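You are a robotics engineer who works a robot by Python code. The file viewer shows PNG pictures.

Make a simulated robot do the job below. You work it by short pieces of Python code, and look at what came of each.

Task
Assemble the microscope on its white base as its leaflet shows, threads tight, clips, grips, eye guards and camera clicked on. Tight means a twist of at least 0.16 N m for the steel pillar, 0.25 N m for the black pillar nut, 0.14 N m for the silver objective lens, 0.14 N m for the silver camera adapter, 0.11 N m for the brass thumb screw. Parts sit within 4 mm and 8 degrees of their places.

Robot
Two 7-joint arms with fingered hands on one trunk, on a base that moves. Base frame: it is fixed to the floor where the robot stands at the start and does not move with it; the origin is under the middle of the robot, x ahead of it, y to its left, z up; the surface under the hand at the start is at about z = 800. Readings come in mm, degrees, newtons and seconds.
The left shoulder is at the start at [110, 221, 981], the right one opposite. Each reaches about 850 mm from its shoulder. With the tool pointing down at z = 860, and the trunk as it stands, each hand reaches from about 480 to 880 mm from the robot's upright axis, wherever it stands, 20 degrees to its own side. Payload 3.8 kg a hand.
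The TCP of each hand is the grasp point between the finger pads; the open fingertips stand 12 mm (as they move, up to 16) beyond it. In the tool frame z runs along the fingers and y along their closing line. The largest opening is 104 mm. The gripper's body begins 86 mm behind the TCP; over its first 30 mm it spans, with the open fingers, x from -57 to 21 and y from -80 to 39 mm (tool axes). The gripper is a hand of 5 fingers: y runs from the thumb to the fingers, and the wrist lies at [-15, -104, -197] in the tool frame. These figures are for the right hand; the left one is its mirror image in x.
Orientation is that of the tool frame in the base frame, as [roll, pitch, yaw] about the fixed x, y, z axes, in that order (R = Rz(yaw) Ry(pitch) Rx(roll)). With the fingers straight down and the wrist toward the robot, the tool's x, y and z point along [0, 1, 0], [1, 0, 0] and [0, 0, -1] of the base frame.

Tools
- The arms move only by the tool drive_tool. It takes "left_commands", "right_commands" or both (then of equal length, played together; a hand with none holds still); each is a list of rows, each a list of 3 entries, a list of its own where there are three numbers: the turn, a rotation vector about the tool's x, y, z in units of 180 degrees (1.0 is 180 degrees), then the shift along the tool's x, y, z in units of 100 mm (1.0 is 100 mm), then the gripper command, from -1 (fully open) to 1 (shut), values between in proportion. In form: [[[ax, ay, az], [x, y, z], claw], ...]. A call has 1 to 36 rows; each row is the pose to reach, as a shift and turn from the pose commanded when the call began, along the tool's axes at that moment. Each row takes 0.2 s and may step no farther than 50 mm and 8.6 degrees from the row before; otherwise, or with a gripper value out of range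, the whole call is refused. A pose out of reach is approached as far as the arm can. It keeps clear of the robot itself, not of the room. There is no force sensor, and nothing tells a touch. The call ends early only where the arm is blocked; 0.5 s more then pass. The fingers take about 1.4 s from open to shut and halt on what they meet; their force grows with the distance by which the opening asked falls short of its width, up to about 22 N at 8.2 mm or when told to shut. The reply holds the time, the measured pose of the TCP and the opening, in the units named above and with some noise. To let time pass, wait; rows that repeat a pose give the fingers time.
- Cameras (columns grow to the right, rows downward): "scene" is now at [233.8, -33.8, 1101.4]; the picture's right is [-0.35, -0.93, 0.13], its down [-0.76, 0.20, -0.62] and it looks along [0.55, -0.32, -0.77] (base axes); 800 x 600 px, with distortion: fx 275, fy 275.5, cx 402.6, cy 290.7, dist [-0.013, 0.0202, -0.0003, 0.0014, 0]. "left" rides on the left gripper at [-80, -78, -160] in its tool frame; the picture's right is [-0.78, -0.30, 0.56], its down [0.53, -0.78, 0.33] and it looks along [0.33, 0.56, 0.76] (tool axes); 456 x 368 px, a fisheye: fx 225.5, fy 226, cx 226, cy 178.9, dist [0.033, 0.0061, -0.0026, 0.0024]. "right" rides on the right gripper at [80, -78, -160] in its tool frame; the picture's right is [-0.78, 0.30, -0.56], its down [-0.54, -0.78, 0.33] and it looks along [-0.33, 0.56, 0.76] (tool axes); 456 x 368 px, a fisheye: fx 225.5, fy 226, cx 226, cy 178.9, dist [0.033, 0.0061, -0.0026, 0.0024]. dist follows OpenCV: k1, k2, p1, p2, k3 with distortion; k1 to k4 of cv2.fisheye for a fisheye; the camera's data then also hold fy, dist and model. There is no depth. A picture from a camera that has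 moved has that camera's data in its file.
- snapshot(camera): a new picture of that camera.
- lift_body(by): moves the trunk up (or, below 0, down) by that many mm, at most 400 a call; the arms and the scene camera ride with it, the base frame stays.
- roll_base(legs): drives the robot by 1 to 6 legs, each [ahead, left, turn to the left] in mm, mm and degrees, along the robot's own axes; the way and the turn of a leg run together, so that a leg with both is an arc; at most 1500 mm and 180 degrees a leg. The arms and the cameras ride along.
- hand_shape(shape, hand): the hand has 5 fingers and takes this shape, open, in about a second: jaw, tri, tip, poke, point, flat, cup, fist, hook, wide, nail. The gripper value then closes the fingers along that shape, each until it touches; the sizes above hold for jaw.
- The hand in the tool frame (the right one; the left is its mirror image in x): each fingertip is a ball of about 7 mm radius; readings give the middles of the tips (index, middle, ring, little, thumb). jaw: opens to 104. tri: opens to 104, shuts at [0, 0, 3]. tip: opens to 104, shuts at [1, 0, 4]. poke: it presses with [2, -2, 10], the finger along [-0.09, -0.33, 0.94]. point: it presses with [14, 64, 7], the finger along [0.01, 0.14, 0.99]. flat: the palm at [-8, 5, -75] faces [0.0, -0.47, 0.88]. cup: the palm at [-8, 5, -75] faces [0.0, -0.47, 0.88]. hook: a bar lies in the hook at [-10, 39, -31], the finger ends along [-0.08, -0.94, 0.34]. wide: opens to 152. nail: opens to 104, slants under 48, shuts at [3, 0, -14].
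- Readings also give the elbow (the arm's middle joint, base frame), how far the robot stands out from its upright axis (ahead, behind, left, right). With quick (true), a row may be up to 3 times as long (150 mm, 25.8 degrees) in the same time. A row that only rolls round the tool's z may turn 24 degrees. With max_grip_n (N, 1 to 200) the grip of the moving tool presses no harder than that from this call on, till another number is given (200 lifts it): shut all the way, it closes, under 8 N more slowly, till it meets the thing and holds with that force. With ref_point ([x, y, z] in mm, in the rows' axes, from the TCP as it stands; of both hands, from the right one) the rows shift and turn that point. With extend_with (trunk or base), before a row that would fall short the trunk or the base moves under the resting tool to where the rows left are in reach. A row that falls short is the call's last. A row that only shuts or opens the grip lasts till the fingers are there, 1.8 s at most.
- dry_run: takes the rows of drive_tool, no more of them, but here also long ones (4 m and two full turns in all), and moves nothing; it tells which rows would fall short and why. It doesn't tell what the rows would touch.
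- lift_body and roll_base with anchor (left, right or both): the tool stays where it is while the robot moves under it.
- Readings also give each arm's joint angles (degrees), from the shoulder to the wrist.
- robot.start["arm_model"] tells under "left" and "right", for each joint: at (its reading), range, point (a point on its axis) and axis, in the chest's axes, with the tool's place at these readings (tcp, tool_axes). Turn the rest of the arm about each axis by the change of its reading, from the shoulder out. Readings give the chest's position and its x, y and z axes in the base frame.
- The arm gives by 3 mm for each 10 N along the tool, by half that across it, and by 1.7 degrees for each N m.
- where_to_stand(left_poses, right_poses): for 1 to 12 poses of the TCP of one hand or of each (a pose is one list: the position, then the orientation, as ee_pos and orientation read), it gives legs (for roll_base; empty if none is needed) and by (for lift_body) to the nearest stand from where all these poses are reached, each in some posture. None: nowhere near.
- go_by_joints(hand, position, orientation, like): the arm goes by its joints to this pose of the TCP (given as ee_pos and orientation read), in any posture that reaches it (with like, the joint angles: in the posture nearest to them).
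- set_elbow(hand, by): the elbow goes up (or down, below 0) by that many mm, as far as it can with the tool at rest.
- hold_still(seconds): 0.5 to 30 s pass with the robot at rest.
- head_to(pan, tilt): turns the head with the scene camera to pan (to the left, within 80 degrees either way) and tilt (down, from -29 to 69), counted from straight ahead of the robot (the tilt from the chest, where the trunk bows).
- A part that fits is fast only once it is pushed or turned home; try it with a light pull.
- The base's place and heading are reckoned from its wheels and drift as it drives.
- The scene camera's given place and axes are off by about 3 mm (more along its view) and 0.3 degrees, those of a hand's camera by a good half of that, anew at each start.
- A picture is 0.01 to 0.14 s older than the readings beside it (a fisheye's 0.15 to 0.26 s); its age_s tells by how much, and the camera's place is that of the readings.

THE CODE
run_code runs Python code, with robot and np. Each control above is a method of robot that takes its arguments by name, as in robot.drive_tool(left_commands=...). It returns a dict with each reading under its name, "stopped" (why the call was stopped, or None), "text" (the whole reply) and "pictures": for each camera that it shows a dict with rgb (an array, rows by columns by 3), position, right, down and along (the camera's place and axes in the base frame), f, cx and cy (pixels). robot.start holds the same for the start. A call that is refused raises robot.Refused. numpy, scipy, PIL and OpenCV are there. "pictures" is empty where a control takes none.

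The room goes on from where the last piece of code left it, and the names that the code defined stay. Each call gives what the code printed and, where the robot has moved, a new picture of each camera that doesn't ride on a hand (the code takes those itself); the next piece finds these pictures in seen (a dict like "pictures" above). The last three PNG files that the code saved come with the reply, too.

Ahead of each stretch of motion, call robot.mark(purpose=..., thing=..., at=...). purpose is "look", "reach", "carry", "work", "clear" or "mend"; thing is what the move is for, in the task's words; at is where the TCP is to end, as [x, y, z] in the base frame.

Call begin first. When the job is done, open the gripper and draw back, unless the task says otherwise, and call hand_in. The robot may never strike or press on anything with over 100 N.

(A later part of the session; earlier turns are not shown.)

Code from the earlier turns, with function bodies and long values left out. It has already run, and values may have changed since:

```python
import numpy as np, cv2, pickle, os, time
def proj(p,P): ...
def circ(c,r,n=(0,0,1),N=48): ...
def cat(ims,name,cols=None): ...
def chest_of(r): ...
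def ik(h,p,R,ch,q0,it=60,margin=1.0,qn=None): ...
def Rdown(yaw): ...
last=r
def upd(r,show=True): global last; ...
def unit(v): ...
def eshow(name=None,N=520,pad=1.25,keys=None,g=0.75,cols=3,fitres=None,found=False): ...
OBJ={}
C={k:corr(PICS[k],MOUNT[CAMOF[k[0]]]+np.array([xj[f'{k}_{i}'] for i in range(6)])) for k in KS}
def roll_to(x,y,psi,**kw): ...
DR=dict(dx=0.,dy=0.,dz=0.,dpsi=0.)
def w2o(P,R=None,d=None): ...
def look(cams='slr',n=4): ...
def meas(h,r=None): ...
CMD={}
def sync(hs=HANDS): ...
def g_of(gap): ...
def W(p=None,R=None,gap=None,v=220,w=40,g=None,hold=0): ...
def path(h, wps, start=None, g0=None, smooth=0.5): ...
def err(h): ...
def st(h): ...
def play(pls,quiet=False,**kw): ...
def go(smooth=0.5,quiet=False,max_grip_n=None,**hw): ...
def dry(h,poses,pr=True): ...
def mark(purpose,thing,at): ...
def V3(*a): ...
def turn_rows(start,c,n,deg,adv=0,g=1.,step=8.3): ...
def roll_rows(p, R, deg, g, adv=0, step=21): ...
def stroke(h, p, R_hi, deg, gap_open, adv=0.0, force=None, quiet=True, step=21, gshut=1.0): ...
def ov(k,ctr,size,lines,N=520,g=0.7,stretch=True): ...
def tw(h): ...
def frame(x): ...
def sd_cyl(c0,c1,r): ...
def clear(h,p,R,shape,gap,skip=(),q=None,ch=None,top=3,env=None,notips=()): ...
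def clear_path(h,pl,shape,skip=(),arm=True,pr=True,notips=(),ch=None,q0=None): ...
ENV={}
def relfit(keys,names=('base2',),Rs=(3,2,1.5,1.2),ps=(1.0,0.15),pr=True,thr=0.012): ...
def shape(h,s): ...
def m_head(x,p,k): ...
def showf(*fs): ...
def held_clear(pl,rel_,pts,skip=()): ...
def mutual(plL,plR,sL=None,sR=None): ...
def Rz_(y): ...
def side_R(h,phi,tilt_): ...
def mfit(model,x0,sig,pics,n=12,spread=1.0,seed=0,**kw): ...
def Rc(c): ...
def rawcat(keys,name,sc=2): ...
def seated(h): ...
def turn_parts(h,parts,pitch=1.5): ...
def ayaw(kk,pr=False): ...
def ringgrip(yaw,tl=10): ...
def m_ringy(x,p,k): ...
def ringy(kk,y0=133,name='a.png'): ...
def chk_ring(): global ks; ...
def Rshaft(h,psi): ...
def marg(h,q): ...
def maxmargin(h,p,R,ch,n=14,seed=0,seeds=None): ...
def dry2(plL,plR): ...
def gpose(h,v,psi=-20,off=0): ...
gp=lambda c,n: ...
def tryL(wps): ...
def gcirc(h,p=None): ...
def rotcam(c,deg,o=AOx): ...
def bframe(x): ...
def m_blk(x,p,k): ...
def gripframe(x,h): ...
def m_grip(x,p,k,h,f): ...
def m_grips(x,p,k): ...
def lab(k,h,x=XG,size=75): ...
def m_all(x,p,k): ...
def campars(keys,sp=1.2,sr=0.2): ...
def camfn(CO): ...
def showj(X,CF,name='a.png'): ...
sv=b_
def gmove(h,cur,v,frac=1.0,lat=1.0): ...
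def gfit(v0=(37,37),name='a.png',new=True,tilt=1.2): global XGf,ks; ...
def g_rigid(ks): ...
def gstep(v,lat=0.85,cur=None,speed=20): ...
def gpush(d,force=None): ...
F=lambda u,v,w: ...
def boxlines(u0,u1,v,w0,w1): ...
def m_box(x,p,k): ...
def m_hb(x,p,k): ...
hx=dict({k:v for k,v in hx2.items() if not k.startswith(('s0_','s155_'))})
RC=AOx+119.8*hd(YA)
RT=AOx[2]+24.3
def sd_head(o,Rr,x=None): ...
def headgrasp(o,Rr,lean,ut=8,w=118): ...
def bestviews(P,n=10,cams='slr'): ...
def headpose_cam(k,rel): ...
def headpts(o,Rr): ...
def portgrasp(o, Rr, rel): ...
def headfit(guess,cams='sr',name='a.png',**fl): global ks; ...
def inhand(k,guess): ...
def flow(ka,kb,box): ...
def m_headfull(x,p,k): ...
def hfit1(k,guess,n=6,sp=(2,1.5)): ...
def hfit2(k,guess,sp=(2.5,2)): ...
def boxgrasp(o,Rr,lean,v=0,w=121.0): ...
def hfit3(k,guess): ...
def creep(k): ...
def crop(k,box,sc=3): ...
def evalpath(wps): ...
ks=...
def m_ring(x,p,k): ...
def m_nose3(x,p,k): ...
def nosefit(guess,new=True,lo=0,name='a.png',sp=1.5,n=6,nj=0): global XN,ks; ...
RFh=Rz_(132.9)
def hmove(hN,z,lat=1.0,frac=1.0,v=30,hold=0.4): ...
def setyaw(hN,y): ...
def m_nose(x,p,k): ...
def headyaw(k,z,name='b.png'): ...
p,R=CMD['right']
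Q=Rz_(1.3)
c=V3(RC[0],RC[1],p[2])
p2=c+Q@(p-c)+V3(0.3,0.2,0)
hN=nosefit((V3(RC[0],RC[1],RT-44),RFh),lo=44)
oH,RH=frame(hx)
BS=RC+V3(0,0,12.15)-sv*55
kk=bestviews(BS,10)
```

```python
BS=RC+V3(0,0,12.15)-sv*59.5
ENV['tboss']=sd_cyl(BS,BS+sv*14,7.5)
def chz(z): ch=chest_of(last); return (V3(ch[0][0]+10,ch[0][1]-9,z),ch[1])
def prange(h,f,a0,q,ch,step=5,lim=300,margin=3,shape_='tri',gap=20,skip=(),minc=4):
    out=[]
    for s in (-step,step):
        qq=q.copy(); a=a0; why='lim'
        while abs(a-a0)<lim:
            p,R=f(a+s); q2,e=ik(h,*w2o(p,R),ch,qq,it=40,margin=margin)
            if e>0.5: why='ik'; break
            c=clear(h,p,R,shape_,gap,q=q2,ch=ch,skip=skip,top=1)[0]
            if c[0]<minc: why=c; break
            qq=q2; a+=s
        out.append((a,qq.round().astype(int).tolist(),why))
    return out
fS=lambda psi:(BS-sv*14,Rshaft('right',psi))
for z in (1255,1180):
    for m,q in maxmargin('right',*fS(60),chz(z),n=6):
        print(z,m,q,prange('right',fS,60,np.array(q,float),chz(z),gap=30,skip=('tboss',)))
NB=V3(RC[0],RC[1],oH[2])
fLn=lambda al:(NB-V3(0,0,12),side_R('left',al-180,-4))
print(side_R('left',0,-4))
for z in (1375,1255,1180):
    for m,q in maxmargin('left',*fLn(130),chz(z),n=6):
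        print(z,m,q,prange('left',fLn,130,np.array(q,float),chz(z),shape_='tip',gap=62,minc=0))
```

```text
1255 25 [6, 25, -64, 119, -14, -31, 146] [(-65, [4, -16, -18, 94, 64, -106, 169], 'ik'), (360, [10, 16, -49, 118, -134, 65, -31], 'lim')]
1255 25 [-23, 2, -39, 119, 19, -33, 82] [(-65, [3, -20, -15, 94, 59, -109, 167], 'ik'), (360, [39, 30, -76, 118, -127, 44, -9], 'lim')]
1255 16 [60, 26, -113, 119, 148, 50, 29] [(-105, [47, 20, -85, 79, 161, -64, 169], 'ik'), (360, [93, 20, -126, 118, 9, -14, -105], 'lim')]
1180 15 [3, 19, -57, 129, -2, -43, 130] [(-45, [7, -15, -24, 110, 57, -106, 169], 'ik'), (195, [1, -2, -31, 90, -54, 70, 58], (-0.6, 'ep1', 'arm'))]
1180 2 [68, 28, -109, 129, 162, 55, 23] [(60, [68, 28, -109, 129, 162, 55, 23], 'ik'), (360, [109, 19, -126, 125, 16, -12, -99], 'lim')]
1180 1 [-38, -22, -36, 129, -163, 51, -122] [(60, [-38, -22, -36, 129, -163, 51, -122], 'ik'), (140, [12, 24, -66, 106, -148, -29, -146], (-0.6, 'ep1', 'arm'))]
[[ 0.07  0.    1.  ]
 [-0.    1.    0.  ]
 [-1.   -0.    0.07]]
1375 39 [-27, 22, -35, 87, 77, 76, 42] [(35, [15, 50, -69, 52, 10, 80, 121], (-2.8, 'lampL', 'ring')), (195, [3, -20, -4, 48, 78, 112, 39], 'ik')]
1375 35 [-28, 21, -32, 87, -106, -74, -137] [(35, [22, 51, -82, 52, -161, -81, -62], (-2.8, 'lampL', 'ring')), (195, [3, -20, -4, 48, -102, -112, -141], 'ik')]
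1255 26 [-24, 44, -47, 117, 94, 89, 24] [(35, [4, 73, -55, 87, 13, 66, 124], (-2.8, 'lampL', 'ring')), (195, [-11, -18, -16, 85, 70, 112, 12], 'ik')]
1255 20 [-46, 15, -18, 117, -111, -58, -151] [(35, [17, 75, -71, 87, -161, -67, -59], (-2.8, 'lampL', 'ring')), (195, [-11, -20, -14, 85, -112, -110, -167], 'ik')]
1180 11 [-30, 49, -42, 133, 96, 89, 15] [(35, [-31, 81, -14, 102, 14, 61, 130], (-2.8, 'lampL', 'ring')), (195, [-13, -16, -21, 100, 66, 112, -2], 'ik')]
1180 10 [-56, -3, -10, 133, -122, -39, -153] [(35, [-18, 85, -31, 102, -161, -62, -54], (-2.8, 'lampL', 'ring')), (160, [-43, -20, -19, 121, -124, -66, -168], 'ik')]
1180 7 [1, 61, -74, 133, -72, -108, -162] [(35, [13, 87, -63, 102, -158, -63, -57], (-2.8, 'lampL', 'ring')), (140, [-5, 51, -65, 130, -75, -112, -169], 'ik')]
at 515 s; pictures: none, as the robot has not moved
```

```python
for f in [play,go,path,meas,sync,err,st,tw,mark,shape,roll_to,upd,g_of,Rshaft,Rdown,look,stroke,turn_parts,turn_rows,roll_rows,clear_path,held_clear,mutual,dry,dry2]:
    try:
        showf(f)
    except Exception as e:
        print('ERR',f,e)
```

```text
ppend(g2); if_false(w['hold'])>776; T.append((T[-1]+w['hold'])); Ps.append(p2); Rs.append(R2); Gs.append(g2); @776; g=g2; R=R2; p=p2; >92; @790; g; T=np.array(T); Ps=np.array(Ps); sl=Slerp(T,Rot.from_matrix(np.array(Rs))); tot=(T[-1]+smooth); n=max(1,int(np.ceil(((tot/0.2)-1e-06)))); out=[]; @1120; i=next(range(1,(n+1))); tt=np.clip((((i*tot)/n)-np.linspace(0,smooth,9)),0,T[-1]); @1300; k=next(range(3)); app np.interp(tt,T,Ps[(:,k)]).mean(); >1300; @1396; range(3); pp=np.array([]); out.append((pp,sl(tt).mean().as_matrix(),float(np.interp(tt,T,Gs).mean()))); >1120; @1612; range(1,(n+1)); out[-1]=(p,R,g); return out; p; k=wps 

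meas (h, r=None) :: if_true(r)>30; r; @30; r=last; return o2w(np.array(r[(h+'_ee_pos')],float),rpy2R(r[(h+'_orientation')])) 

sync (hs=('left', 'right')) :: @6; h=next(hs); CMD[h]=meas(h); >6; @52; hs; return None 

err (h) :: p=meas(h)#0; R=#1; return ((p-CMD[h][0]),np.degrees(rvec((R@CMD[h][1].T)))) 

st (h) :: p=meas(h)#0; R=#1; e=err(h); print(h[0],'t',last['t'],'p',p,'z',R[(:,2)].round(3).tolist(),('yaw %.1f'%yaw_of(R)),'err',e[0],e[1],'gap',last[(h+'_finger_gap')],'q',np.round(last[(h+'_joint angles')]).astype(int).tolist(),'elb',np.round(last[(h+'_elbow')]).astype(int).tolist()); return None 

tw (h) :: z=CMD[h][1][(:,2)]; e=err2(h); t=tips(h); @140; q=next(e); app (-q[1]@z); >140; @166; e; @228; q=next(e); app q[0]; >228; @246; e; print('   lag deg',np.array([]),'pos',np.mean([],0),'gap',last[(h+'_finger_gap')],'tips',t[[]+(0, 1, 4)].ravel()); @384; q=next(e); app (-q[1]@z); >384; @410; e; return np.mean([]) 

mark (purpose, thing, at) :: @66; v=next(w2o(at)); app float(v); >66; @98; w2o(at); robot.mark(purpose=purpose,thing=thing,at=[]); return None 

shape (h, s) :: upd(robot.hand_shape(shape=s,hand=h)); SHAPE[h]=s; GRIP[h]=-1.0; return None 

roll_to (x, y, psi, **kw) :: x0=last['robot x, y, heading']#0; y0=#1; p0=#2; d=(rot(Z_,-p0)@np.array([(x-x0),(y-y0),0])); dp=(psi-p0); t=np.radians(dp); if_false(abs(t)>1e-06)>494; V=(np.array([[np.sin(t),-(1-np.cos(t))],[(1-np.cos(t)),np.sin(t)]])/t); u=np.linalg.solve(V,d[:2]); >504; @494; u=d[:2]; @504; return upd(robot.roll_base(*(),{'legs',[[float(u[0]),float(u[1]),float(dp)]]}+kw)) 

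upd (r, show=True) :: if_false('right_ee_pos' in r)>146; last=r; @92; k=next(r.items())#0; v=#1; if_true(k not in ('pictures', 'text'))>118; >92; @118; MAP_ADD; >92; @126; v; v={}; k=r.items(); k(k); @146; if_false(show)>372; if_false(r.get('stopped'))>234; print('STOPPED',r['stopped']); @234; if_true(r['text'].startswith('t: '))>330; >332; @330; @332; t0=''; if_false(t0)>372; print('TXT',t0); @372; return r; v; v=r['text'].split('\nt: ')[0]; k=LOG.append 

g_of (gap) :: return float(np.clip((1-(gap/52.0)),-1,1)) 

Rshaft (h, psi) :: if_false(h=='right')>26; >38; @26; @38; z=-sv; w=((np.cos(np.radians(psi))*V3(0,0,1))+(np.sin(np.radians(psi))*hd(YA))); return Ryz(-w,z) 

Rdown (yaw) :: return (rot([]+(0, 0, 1),yaw)@np.array([[]+(0, 1, 0),[]+(1, 0, 0),[]+(0, 0, -1.0)])) 

look (cams='slr', n=4) :: CNT[0]=(CNT[0]+=1); ks=[]; @44; c=next(cams); FORMAT_SIMPLE; FORMAT_SIMPLE; BUILD_STRING; k=CNT[0]; p=snap(CAMOF[c],k,n=n); p['dr']=dict(DR); @198; q=next(last.items())#0; v=#1; if_true(q not in ('pictures', 'text'))>224; >198; @224; MAP_ADD; >198; @232; v; v={}; q=last.items(); p['read']=q; C[k]=wcam(k); ks.append(k); >44; @324; q; return ks; c; q=cams 

stroke (h, p, R_hi, deg, gap_open, adv=0.0, force=None, quiet=True, step=21, gshut=1.0) :: p0=CMD[h]#0; R0=#1; go_=g_of(gap_open); back=-(np.degrees(np.arctan2((R0.T@R_hi)[(0, 1)],(R0.T@R_hi)[(0, 0)]))%360); if_false(back<-300)>222; back=(back+=360); @222; if_false(abs((GRIP[h]-go_))>0.001)>282; >284; @282; @284; rows=[]; if_false(abs(back)>0.01)>448; @356; f=next(ramp(back,(step+2))); app ((p0+((p-p0)*f)),(rot(R0[(:,2)],(back*f))@R0),go_); >356; @434; ramp(back,(step+2)); rows=(rows+=[]); @448; rows=(rows+=([(p,R_hi,gshut)]+roll_rows(p,R_hi,deg,gshut,adv,step))); if_not_none(force)>526; return play(*({h,rows}),{'quiet',quiet}+{});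 @526; return ?(*?,[(p0,R0,go_)]+dict(max_grip_n=force)) 

turn_parts (h, parts, pitch=1.5) :: @6; d=next(parts); p=CMD[h]#0; R=#1; play({h,roll_rows(p,R,d,1.0,((d/360)*pitch))},quiet=True); print(('yaw %.0f'%yaw_of(CMD[h][1])),end=''); tw(h); if_true(seated(h))>216; >6; @216; parts; return True; @220; return False 

turn_rows (start, c, n, deg, adv=0, g=1.0, step=8.3) :: p=start#0; R=#1; c=np.array(c,float); n=unit(n); out=[]; @110; f=next(ramp(deg,step)); Q=rot(n,(deg*f)); out.append((((c+(Q@(p-c)))+((n*adv)*f)),(Q@R),g)); >110; @220; ramp(deg,step); return out 

roll_rows (p, R, deg, g, adv=0, step=21) :: z=R[(:,2)]; @52; f=next(ramp(deg,step)); app ((p+((z*adv)*f)),(rot(z,(deg*f))@R),g); >52; @116; ramp(deg,step); return [] 

clear_path (h, pl, shape, skip=(), arm=True, pr=True, notips=(), ch=None, q0=None) :: if_not_none(q0)>62; >64; @62; @64; q=last[(h+'_joint angles')](q0,float); worst={}; emax=0; @114; i=next(enumerate(pl))#0; p=#1#0; R=#1; g=#2; if_false(arm)>288; if_not_none(ch)>188; >192; @188; @192; if_true(ch)>240; ch; @240; app chest_of(last); app q; CALL_INTRINSIC_1; q=[h](*w2o(p,R)+(p,R),{'margin',0})#0; e=#1; emax=max(emax,e); @288; if_false(arm)>354; >356; @354; @356; @368; d=next(h(p,R,shape,max(0,(52*(1-g))),skip,q,None,ch=ch,top=6,notips=notips))#0; nm=#1; part=#2; if_true(nm not in worst)>422; if_true(d<worst[nm][0])>422; >368; @422; worst[nm]=(d,nm,part,i); >368; @444; h(p,R,shape,max(0,(52*(1-g))),skip,q,None,ch=ch,top=6,notips=notips); >114; @452; clear; o=sorted(worst.values())[:5]; if_false(pr)>598; print(h,'clear',o,'ik',round(emax,1),'rows',len(pl)); @598; return o 

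held_clear (pl, rel_, pts, skip=()) :: worst={}; @28; i=next(enumerate(pl))#0; p=#1#0; R=#1; g=#2; P=pts((p+(R@rel_[0])),(R@rel_[1])); @130; nm=next(ENV.items())#0; f=#1; if_false(nm in skip)>154; >130; @154; d=float(f(P).min()); if_true(nm not in worst)>252; if_true(d<worst[nm][0])>252; >130; @252; worst[nm]=(round(d,1),nm,i); >130; @288; ENV.items(); >28; @296; enumerate(pl); print('held',sorted(worst.values())[:4]); return None 

mutual (plL, plR, sL=None, sR=None) :: n=max(len(plL),len(plR)); ch=chest_of(last); @114; h=next(CMD); MAP_ADD; >114; @186; np.array(last[(h+'_joint angles')]); qs=h; h=CMD; w=(1000000000.0,); @220; i=next(range(n)); S={}; @248; h=next((('left',plL,sL),('right',plR,sR)))#0; pl=#1; s=#2; p=pl[min(i,(len(pl)-1))]#0; R=#1; g=#2; app ch; app qs[h]; CALL_INTRINSIC_1; qs[h]=ik(*[h]+w2o(p,R),{'margin',0})#0; e=#1; if_true(s)>436; s; @436; S[h]=wspheres(h,p,R,SHAPE[h],max(0,(52*(1-g))),q=qs[h]); >248; @490; (('left',plL,sL),('right',plR,sR)); d=((np.linalg.norm((S['left'][(:,None,:3)]-S['right'][(None,:,:3)]),axis=2)-S['left'][(:,3,None)])-S['right'][(None,:,3)]); if_true(d.min()<w[0])>718; >220; @718; w=(round(float(d.min()),1),i,np.unravel_index(d.argmin(),d.shape)); >220; @888; range(n); print('mutual',w); return None; h; h={} 

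dry (h, poses, pr=True) :: @16; q=next(poses); app (np.array(q[0],float),q[1],GRIP[h]); >16; @110; poses; pl=[]; if_false(len(pl)>36)>320; @294; i=next(np.linspace(0,(len(pl)-1),36).round().astype(int)); app pl[i]; >294; @312; np.linspace(0,(len(pl)-1),36).round().astype(int); pl=[]; @320; t=robot.dry_run(*(),{}+{(h+'_commands'),torows(h,pl)})['text']; t={@10; l=next(.0); if_true('fingertips' not in l)>32; >10; @32; YIELD_VALUE; l; >10; @44; .0; return None; CALL_INTRINSIC_1}(t.split('\n')()); if_false(pr)>516; print(h,'dry:',t); @516; return t; '\n'.join 

dry2 (plL, plR) :: n=max(len(plL),len(plR)); a=(plL+([plL[-1]]*(n-len(plL)))); b=(plR+([plR[-1]]*(n-len(plR)))); idx=np.linspace(0,(n-1),min(n,36)).round().astype(int); @348; i=next(idx); app a[i]; >348; @366; idx; @408; i=next(idx); app b[i]; >408; @426; idx; t=robot.dry_run(left_commands=torows('left',[]),right_commands=torows('right',[]))['text']; 'dry2:'('\n'.join,{@10; l=next(.0); if_true('fingertips' not in l)>32; >10; @32; YIELD_VALUE; l; >10; @44; .0; return None; CALL_INTRINSIC_1}(t.split('\n')())); return None; print
at 515 s; pictures: none, as the robot has not moved
```

```python
for f in [play,go,path]:
    showf(f)
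st('left');st('right')
print(last.keys())
print(last['robot x, y, heading'], DR)
```

```text
play (pls, quiet=False, **kw) :: n={@10; v=next(.0); YIELD_VALUE; len(v); >10; @46; .0; return None; CALL_INTRINSIC_1}(pls.values()()); @110; h=next(pls.items())#0; v=#1; MAP_ADD; >110; @172; (v+([v[-1]]*(n-len(v)))); pls=h; h=pls.items(); v={}; nch=int(np.ceil((n/36))); cuts=np.linspace(0,n,(nch+1)).round().astype(int); @400; i0=next(zip(cuts[:-1],cuts[1:]))#0; i1=#1; @454; h=next(pls.items())#0; v=#1; MAP_ADD; >454; @502; torows(h,v[i0:i1]); args=(h+'_commands'); h=pls.items(); v={}; r=upd(robot.drive_tool(*(),{}+args+kw)); @610; h=next(pls.items())#0; v=#1; CMD[h]=v[(i1-1)][:2]; GRIP[h]=v[(i1-1)][2]; >610; @692; pls.items(); if_true(r['stopped'])>720; >400; @720; @724; h=next(pls); st(h); >724; @756; pls; sync(list(pls)); h; return False; @804; v; if_true(quiet)>862; @826; h=next(pls); st(h); >826; @858; pls; @862; return True; h; v=max; h=v; zip(cuts[:-1],cuts[1:]) 

go (smooth=0.5, quiet=False, max_grip_n=None, **hw) :: if_not_none(max_grip_n)>12; >28; @12; @28; kw=dict(max_grip_n=max_grip_n); @84; h=next(hw.items())#0; w=#1; MAP_ADD; >84; @120; path(h,w,smooth=smooth); w={}; h=hw.items(); return h(*(h),{'quiet',quiet}+kw); play; h={} 

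path (h, wps, start=None, g0=None, smooth=0.5) :: if_true(start)>36; start; @36; p=CMD[h]#0; R=#1; if_not_none(g0)>66; >68; @66; @68; g=g0; T=[0]; Ps=[p]; Rs=[R]; Gs=[g]; @92; w=next(wps); if_not_none(w['p'])>116; >124; @116; @124; p2=w['p']; if_not_none(w['R'])>140; >148; @140; @148; R2=w['R']; if_not_none(w['g'])>164; >172; @164; @172; g2=w['g']; dt=max((np.linalg.norm((p2-p))/w['v']),(np.degrees(np.linalg.norm(rvec((R2@R.T))))/w['w']),(abs((g2-g))*0.7),0.001); T.append((T[-1]+dt)); Ps.append(p2); Rs.append(R2); Gs.append(g2); if_false(w['hold'])>776; T.append((T[-1]+w['hold'])); Ps.append(p2); Rs.append(R2); Gs.append(g2); @776; g=g2; R=R2; p=p2; >92; @790; g; T=np.array(T); Ps=np.array(Ps); sl=Slerp(T,Rot.from_matrix(np.array(Rs))); tot=(T[-1]+smooth); n=max(1,int(np.ceil(((tot/0.2)-1e-06)))); out=[]; @1120; i=next(range(1,(n+1))); tt=np.clip((((i*tot)/n)-np.linspace(0,smooth,9)),0,T[-1]); @1300; k=next(range(3)); app np.interp(tt,T,Ps[(:,k)]).mean(); >1300; @1396; range(3); pp=np.array([]); out.append((pp,sl(tt).mean().as_matrix(),float(np.interp(tt,T,Gs).mean()))); >1120; @1612; range(1,(n+1)); out[-1]=(p,R,g); return out; p; k=wps 

l t 515.4 p [608.36 211.88 947.99] z [-0.855, -0.493, 0.161] yaw 176.5 err [ 1.2  -0.01 -1.33] [ 0.09 -0.01 -0.14] gap 52.1 q [24, 74, -75, 81, -38, 75, -132] elb [648, 472, 1279]
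r t 515.4 p [ 657.64  121.34 1052.99] z [0.093, 0.089, -0.992] yaw -46.9 err [-2.23  0.44  4.21] [-0.19 -0.06  0.09] gap 70.1 q [62, -16, -93, 86, 25, -96, 105] elb [368, -98, 1244]
dict_keys(['stopped', 'text', 't', 'left_ee_pos', 'left_orientation', 'left_finger_gap', 'left_shape', 'left_fingertips', 'left_joint angles', 'left_elbow', 'right_ee_pos', 'right_orientation', 'right_finger_gap', 'right_shape', 'right_fingertips', 'right_joint angles', 'right_elbow', "right joints allow a turn about the tool's z of", 'trunk travel left (down, up)', 'robot x, y, heading', 'stands out', 'chest position', 'chest axes', 'head pan, tilt', 'pictures'])
[264.5, 156.6, -43.5] {'dx': -0.5136107097651361, 'dy': -0.17520940524075124, 'dz': -1.6082976419929722, 'dpsi': 0.30513945171318607}
at 515 s; pictures: none, as the robot has not moved
```

```python
ks=look('slr'); print(ks)
rawcat(ks[:1],'s.png',2); rawcat(ks[1:],'lr.png',2)
import glob,os
print(os.getcwd()); print(sorted(glob.glob('*.png'),key=os.path.getmtime)[-40:])
print([f for f in glob.glob('*') if 'leaf' in f])
```

```text
['s180', 'l180', 'r180']
/workdir/runs/start0
['left.png', 'right.png', 'scene.png', 't0.png', 't1.png', 'c.png', 'b.png', 'a.png', 's.png', 'lr.png']
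[]
at 515 s; pictures: s.png, lr.png
```

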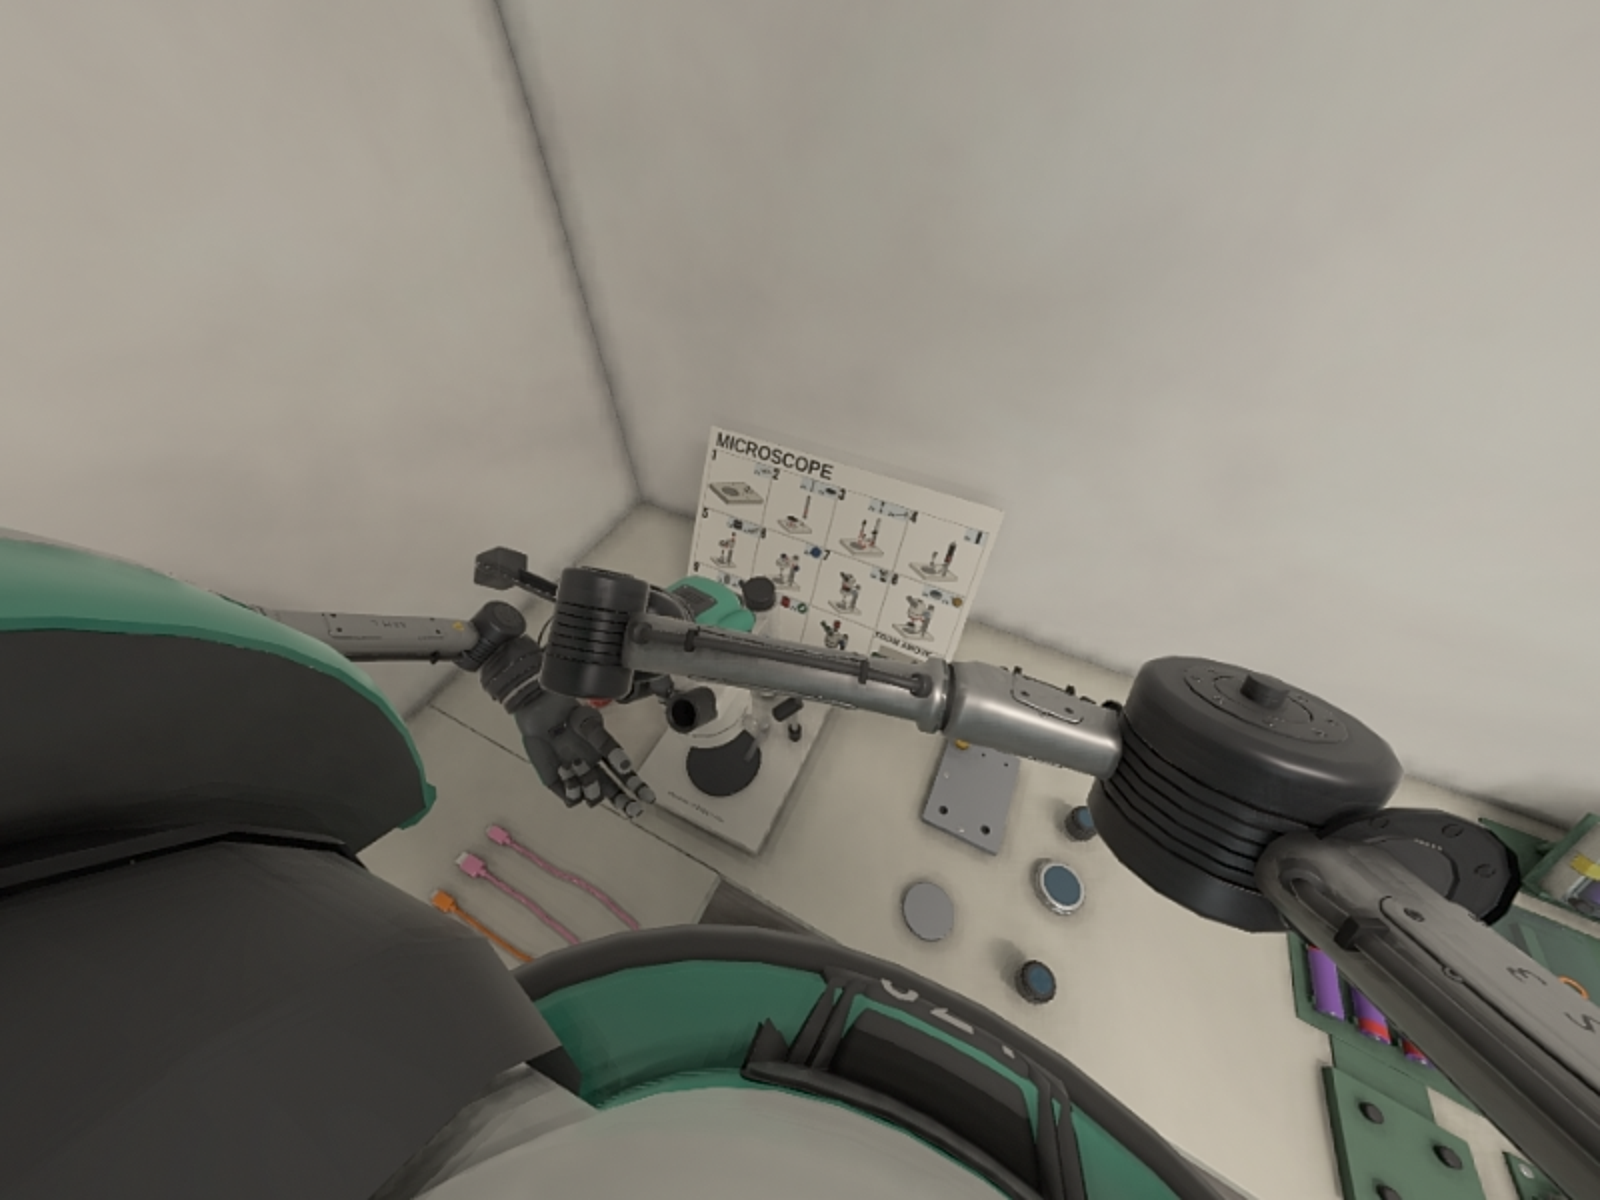

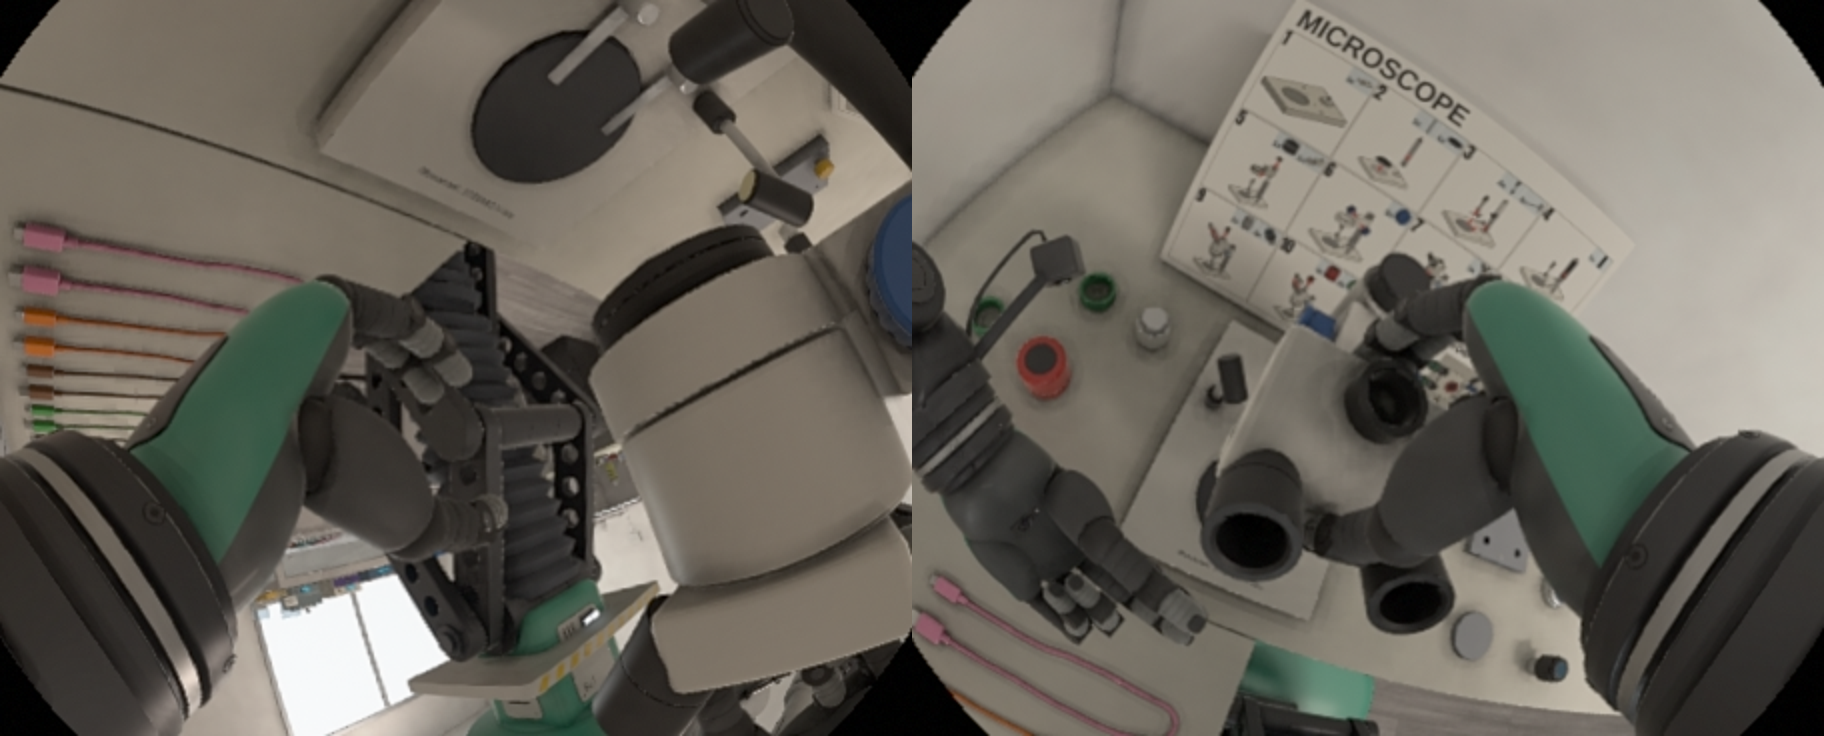

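```python
print(BS, RC, sv)
showf(bestviews); showf(ov); showf(cat); showf(relfit)
print(bestviews(BS,n=25))
```

```text
[615.27  76.88 964.58] [659.23 116.97 952.43] [0.74 0.67 0.  ]
bestviews (P, n=10, cams='slr') :: best=[]; @48; kk=next(C.items())#0; c=#1; if_true(kk=='tmp')>100; if_true('rgb' not in c)>100; if_false(kk[0] not in cams)>104; @100; >48; @104; d=(P-c['position']); D_=np.linalg.norm(d); uv=proj(c,P[None])[0]; H_=c['rgb'].shape[:2]#0; W_=#1; if_true((d@c['along'])>0)>278; >48; @278; if_false(15<uv[0])>322; if_true(uv[0]<(W_-15))>320; >48; @320; >328; @322; C.items(); >48; @328; if_false(15<uv[1])>372; if_true(uv[1]<(H_-15))>370; >48; @370; >378; @372; >48; @378; best.append((round(float((D_/c['f'])),2),kk,c['position'].round())); >48; @502; best.sort(key={return t[0]}); out=[]; @546; b=next(best); if_true({@12; o=next(.0); YIELD_VALUE; np.linalg.norm((b[2]-o[2]))>25; >12; @112; .0; return None; CALL_INTRINSIC_1}(out()))>608; >546; @608; out.append(b); >546; @646; all; @680; b=next(out[:n]); app (b[0],b[1]); >680; @708; out[:n]; print([]); @746; b=next(out[:n]); app b[1]; >746; @764; out[:n]; return []; best 

ov (k, ctr, size, lines, N=520, g=0.7, stretch=True) :: q=vcam(C[k],ctr,np.degrees((size/np.linalg.norm((C[k]['position']-ctr)))),N); a=q['rgb']; if_false(stretch)>332; lo=np.percentile(a,[0.3,99.7])#0; hi=#1; a=(((np.clip(((a-lo)/((hi-lo)+1e-06)),0,1)**g)*235)+10); >354; @332; a=gam(a,g); @354; im=Image.fromarray(a.astype(np.uint8)); dr=ImageDraw.Draw(im); cols=[]+((255, 0, 0), (0, 255, 0), (0, 255, 255), (255, 0, 255), (255, 255, 0), (255, 128, 0)); @526; i=next(enumerate(lines))#0; L=#1; @608; X=next(proj(q,np.asarray(L,float)))#0; Y=#1; dr.rectangle([(X-0.5),(Y-0.5),(X+0.5),(Y+0.5)],fill=cols[(i%6)]); >608; @698; proj(q,np.asarray(L,float)); >526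; @706; enumerate(lines); dr.text((4, 4),k,fill=(255, 255, 0)); q['im']=im; ov.q[k]=q; return im 

cat (ims, name, cols=None) :: @16; i=next(ims); if_false(isinstance(i,Image.Image))>88; >130; @88; @130; app Image.fromarray(i); >16; @136; i; i=[]; if_true(cols)>182; cols; @182; cols=len(ims); w={@10; i=next(.0); YIELD_VALUE; i.width; >10; @46; .0; return None; CALL_INTRINSIC_1}(ims()); h={@10; i=next(.0); YIELD_VALUE; i.height; >10; @46; .0; return None; CALL_INTRINSIC_1}(ims()); rows=(((len(ims)+cols)-1)//cols); o=Image.new('RGB',((w*cols),(h*rows))); @376; k=next(enumerate(ims))#0; i=#1; o.paste(i,(((k%cols)*w),((k//cols)*h))); >376; @450; enumerate(ims); o.save(name); return o; max 

relfit (keys, names=('base2',), Rs=(3, 2, 1.5, 1.2), ps=(1.0, 0.15), pr=True, thr=0.012) :: @8; k=next(keys); c0=wcam(k); @70; i=next(range(6)); FORMAT_SIMPLE; BUILD_STRING; MAP_ADD; >70; @92; 0.0; x0=i; i='m'; @132; i=next(range(6)); FORMAT_SIMPLE; BUILD_STRING; MAP_ADD; >132; @164; ps[(i//3)]; sg=i; i='m'; cf={@78; i=next(range(6)); FORMAT_SIMPLE; BUILD_STRING; app 'm'[i]; >78; @102; x; i=[]; return c0(np.array,i(range(6))); corr}; mw=m_world(names); x=efit(mw,x0,sg,{k,PICS[k]},Rs=Rs,camf=cf,verbose=False,thr=thr); C[k]=cf(x,k); q=efit.last[4][k]#0; nr=#1; w=#2; @402; e=next(mw(x,C[k],k)); app e[0]; >402; @422; mw(x,C[k],k); P=np.vstack([]); r=((proj(C[k],P)-q)*nr).sum(1); good=(w>0.3&np.abs(r)<0.6); CAL[k]=(P[good],q[good],nr[good]); if_true(pr)>642; >8; @642; print(k,np.array(list(x.values())),'n',int(good.sum()),'/',len(P),'med',round(float(np.median(np.abs(r[w>0]))),2)); >8; @958; range(6); return None; i; i=range(6); {}; keys; e={} 

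[(0.28, 'r88'), (0.39, 'r24'), (0.43, 'r100'), (0.49, 'r95'), (0.66, 'l66'), (0.7, 'l81'), (0.71, 'r37'), (0.79, 'l110'), (0.83, 'l65'), (0.84, 'r66'), (0.93, 'r135'), (1.0, 'l130'), (1.02, 'r69'), (1.03, 'r151'), (1.04, 'l160'), (1.05, 'r117'), (1.08, 'r9'), (1.09, 'r21'), (1.11, 'l143'), (1.12, 'l141'), (1.14, 'r144'), (1.18, 'r12'), (1.26, 'r116'), (1.31, 'r179'), (1.36, 'r83')]
['r88', 'r24', 'r100', 'r95', 'l66', 'l81', 'r37', 'l110', 'l65', 'r66', 'r135', 'l130', 'r69', 'r151', 'l160', 'r117', 'r9', 'r21', 'l143', 'l141', 'r144', 'r12', 'r116', 'r179', 'r83']
at 515 s; pictures: none, as the robot has not moved
```

```python
ks=[k for k in C if k!='tmp' and 'rgb' in C[k] and k[1:].isdigit() and int(k[1:])>=140]
rows=[]
for k in ks:
    c=C[k]; d=BS-c['position']; D=np.linalg.norm(d)
    if d@c['along']<=0: continue
    uv=proj(c,BS[None])[0]; H_,W_=c['rgb'].shape[:2]
    if 10<uv[0]<W_-10 and 10<uv[1]<H_-10:
        rows.append((k,round(D/c['f'],2),round(float(unit(d)@sv),2),round(float(unit(d)[2]),2)))
print(rows)
```

```text
[('s140', np.float64(1.79), 0.35, -0.84), ('r140', np.float64(0.93), 0.1, -0.72), ('s141', np.float64(1.77), 0.35, -0.84), ('l141', np.float64(1.12), 0.97, -0.18), ('s142', np.float64(1.78), 0.35, -0.84), ('l142', np.float64(1.12), 0.97, -0.18), ('s143', np.float64(1.78), 0.35, -0.84), ('l143', np.float64(1.11), 0.99, -0.03), ('s144', np.float64(1.78), 0.35, -0.84), ('l144', np.float64(1.55), -0.84, -0.21), ('r144', np.float64(1.14), 0.67, -0.28), ('s145', np.float64(1.79), 0.35, -0.84), ('l145', np.float64(1.47), -0.81, -0.21), ('r145', np.float64(1.07), 0.62, -0.28), ('s146', np.float64(1.78), 0.35, -0.84), ('l146', np.float64(1.46), -0.81, -0.21), ('r146', np.float64(1.06), 0.62, -0.29), ('s147', np.float64(1.79), 0.35, -0.84), ('l147',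 np.float64(1.46), -0.81, -0.21), ('r147', np.float64(1.06), 0.61, -0.29), ('s148', np.float64(1.79), 0.35, -0.84), ('l148', np.float64(1.45), -0.81, -0.21), ('r148', np.float64(1.06), 0.61, -0.29), ('s149', np.float64(1.79), 0.35, -0.84), ('l149', np.float64(1.44), -0.8, -0.21), ('r149', np.float64(1.05), 0.6, -0.29), ('s150', np.float64(1.79), 0.35, -0.84), ('l150', np.float64(1.43), -0.8, -0.22), ('r150', np.float64(1.04), 0.59, -0.29), ('s151', np.float64(1.79), 0.35, -0.84), ('l151', np.float64(1.43), -0.8, -0.22), ('r151', np.float64(1.03), 0.58, -0.3), ('s152', np.float64(1.79), 0.35, -0.84), ('l152', np.float64(1.42), -0.8, -0.22), ('r152', np.float64(1.03), 0.58, -0.29), ('s153', np.float64(1.79), 0.35, -0.84), ('l153', np.float64(1.42), -0.8, -0.22), ('r153', np.float64(1.03), 0.58, -0.29), ('s154', np.float64(1.79), 0.35, -0.84), ('l154', np.float64(1.42), -0.8, -0.22), ('r154', np.float64(1.03), 0.59, -0.29), ('s155', np.float64(1.78), 0.35, -0.84), ('l155', np.float64(1.42), -0.8, -0.22), ('r155', np.float64(1.04), 0.58, -0.29), ('s156', np.float64(2.21), 0.28, -0.89), ('s157', np.float64(2.21), 0.28, -0.89), ('s158', np.float64(2.21), 0.28, -0.89), ('s159', np.float64(2.21), 0.29, -0.89), ('s160', np.float64(2.21), 0.28, -0.89), ('l160', np.float64(1.04), -0.99, -0.12), ('r160', np.float64(1.48), 0.07, -0.98), ('s161', np.float64(2.2), 0.28, -0.88), ('s162', np.float64(2.2), 0.28, -0.88), ('s163', np.float64(2.2), 0.28, -0.88), ('s164', np.float64(2.2), 0.28, -0.88), ('s165', np.float64(2.2), 0.28, -0.88), ('s166', np.float64(2.2), 0.28, -0.88), ('s167', np.float64(2.2), 0.28, -0.88), ('s168', np.float64(2.2), 0.28, -0.88), ('s169', np.float64(2.2), 0.28, -0.88), ('s170', np.float64(2.2), 0.28, -0.88), ('s171', np.float64(2.2), 0.29, -0.88), ('s172', np.float64(2.2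), 0.29, -0.88), ('s174', np.float64(2.21), 0.28, -0.89), ('l174', np.float64(1.04), -0.99, -0.12), ('r174', np.float64(1.59), -0.3, -0.92), ('s175', np.float64(2.21), 0.28, -0.89), ('l175', np.float64(1.04), -0.99, -0.12), ('r175', np.float64(1.52), -0.34, -0.91), ('s176', np.float64(2.21), 0.28, -0.89), ('l176', np.float64(1.04), -0.99, -0.12), ('r176', np.float64(1.49), -0.35, -0.9), ('s177', np.float64(2.21), 0.28, -0.89), ('l177', np.float64(1.04), -0.99, -0.12), ('r177', np.float64(1.47), -0.36, -0.9), ('s178', np.float64(2.21), 0.28, -0.89), ('l178', np.float64(1.04), -0.99, -0.12), ('r178', np.float64(1.41), -0.38, -0.89), ('s179', np.float64(2.21), 0.28, -0.89), ('l179', np.float64(1.04), -0.99, -0.12), ('r179', np.float64(1.31), -0.4, -0.87), ('s180', np.float64(2.21), 0.28, -0.89), ('l180', np.float64(1.04), -0.99, -0.11), ('r180', np.float64(1.31), -0.4, -0.87)]
at 515 s; pictures: none, as the robot has not moved
```

```python
ims=[ov(k,BS,70,[],N=450) for k in ['l141','l143','r140','r144','r151','r155']]
cat(ims,'a.png',3)
ims=[ov(k,BS,70,[circ(BS,6,sv,24),circ(BS,2.5,sv,12)],N=450) for k in ['l141','l143','r140','r144','r151','r155']]
cat(ims,'b.png',3)
```

```text
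at 515 s; pictures: a.png, b.png
```

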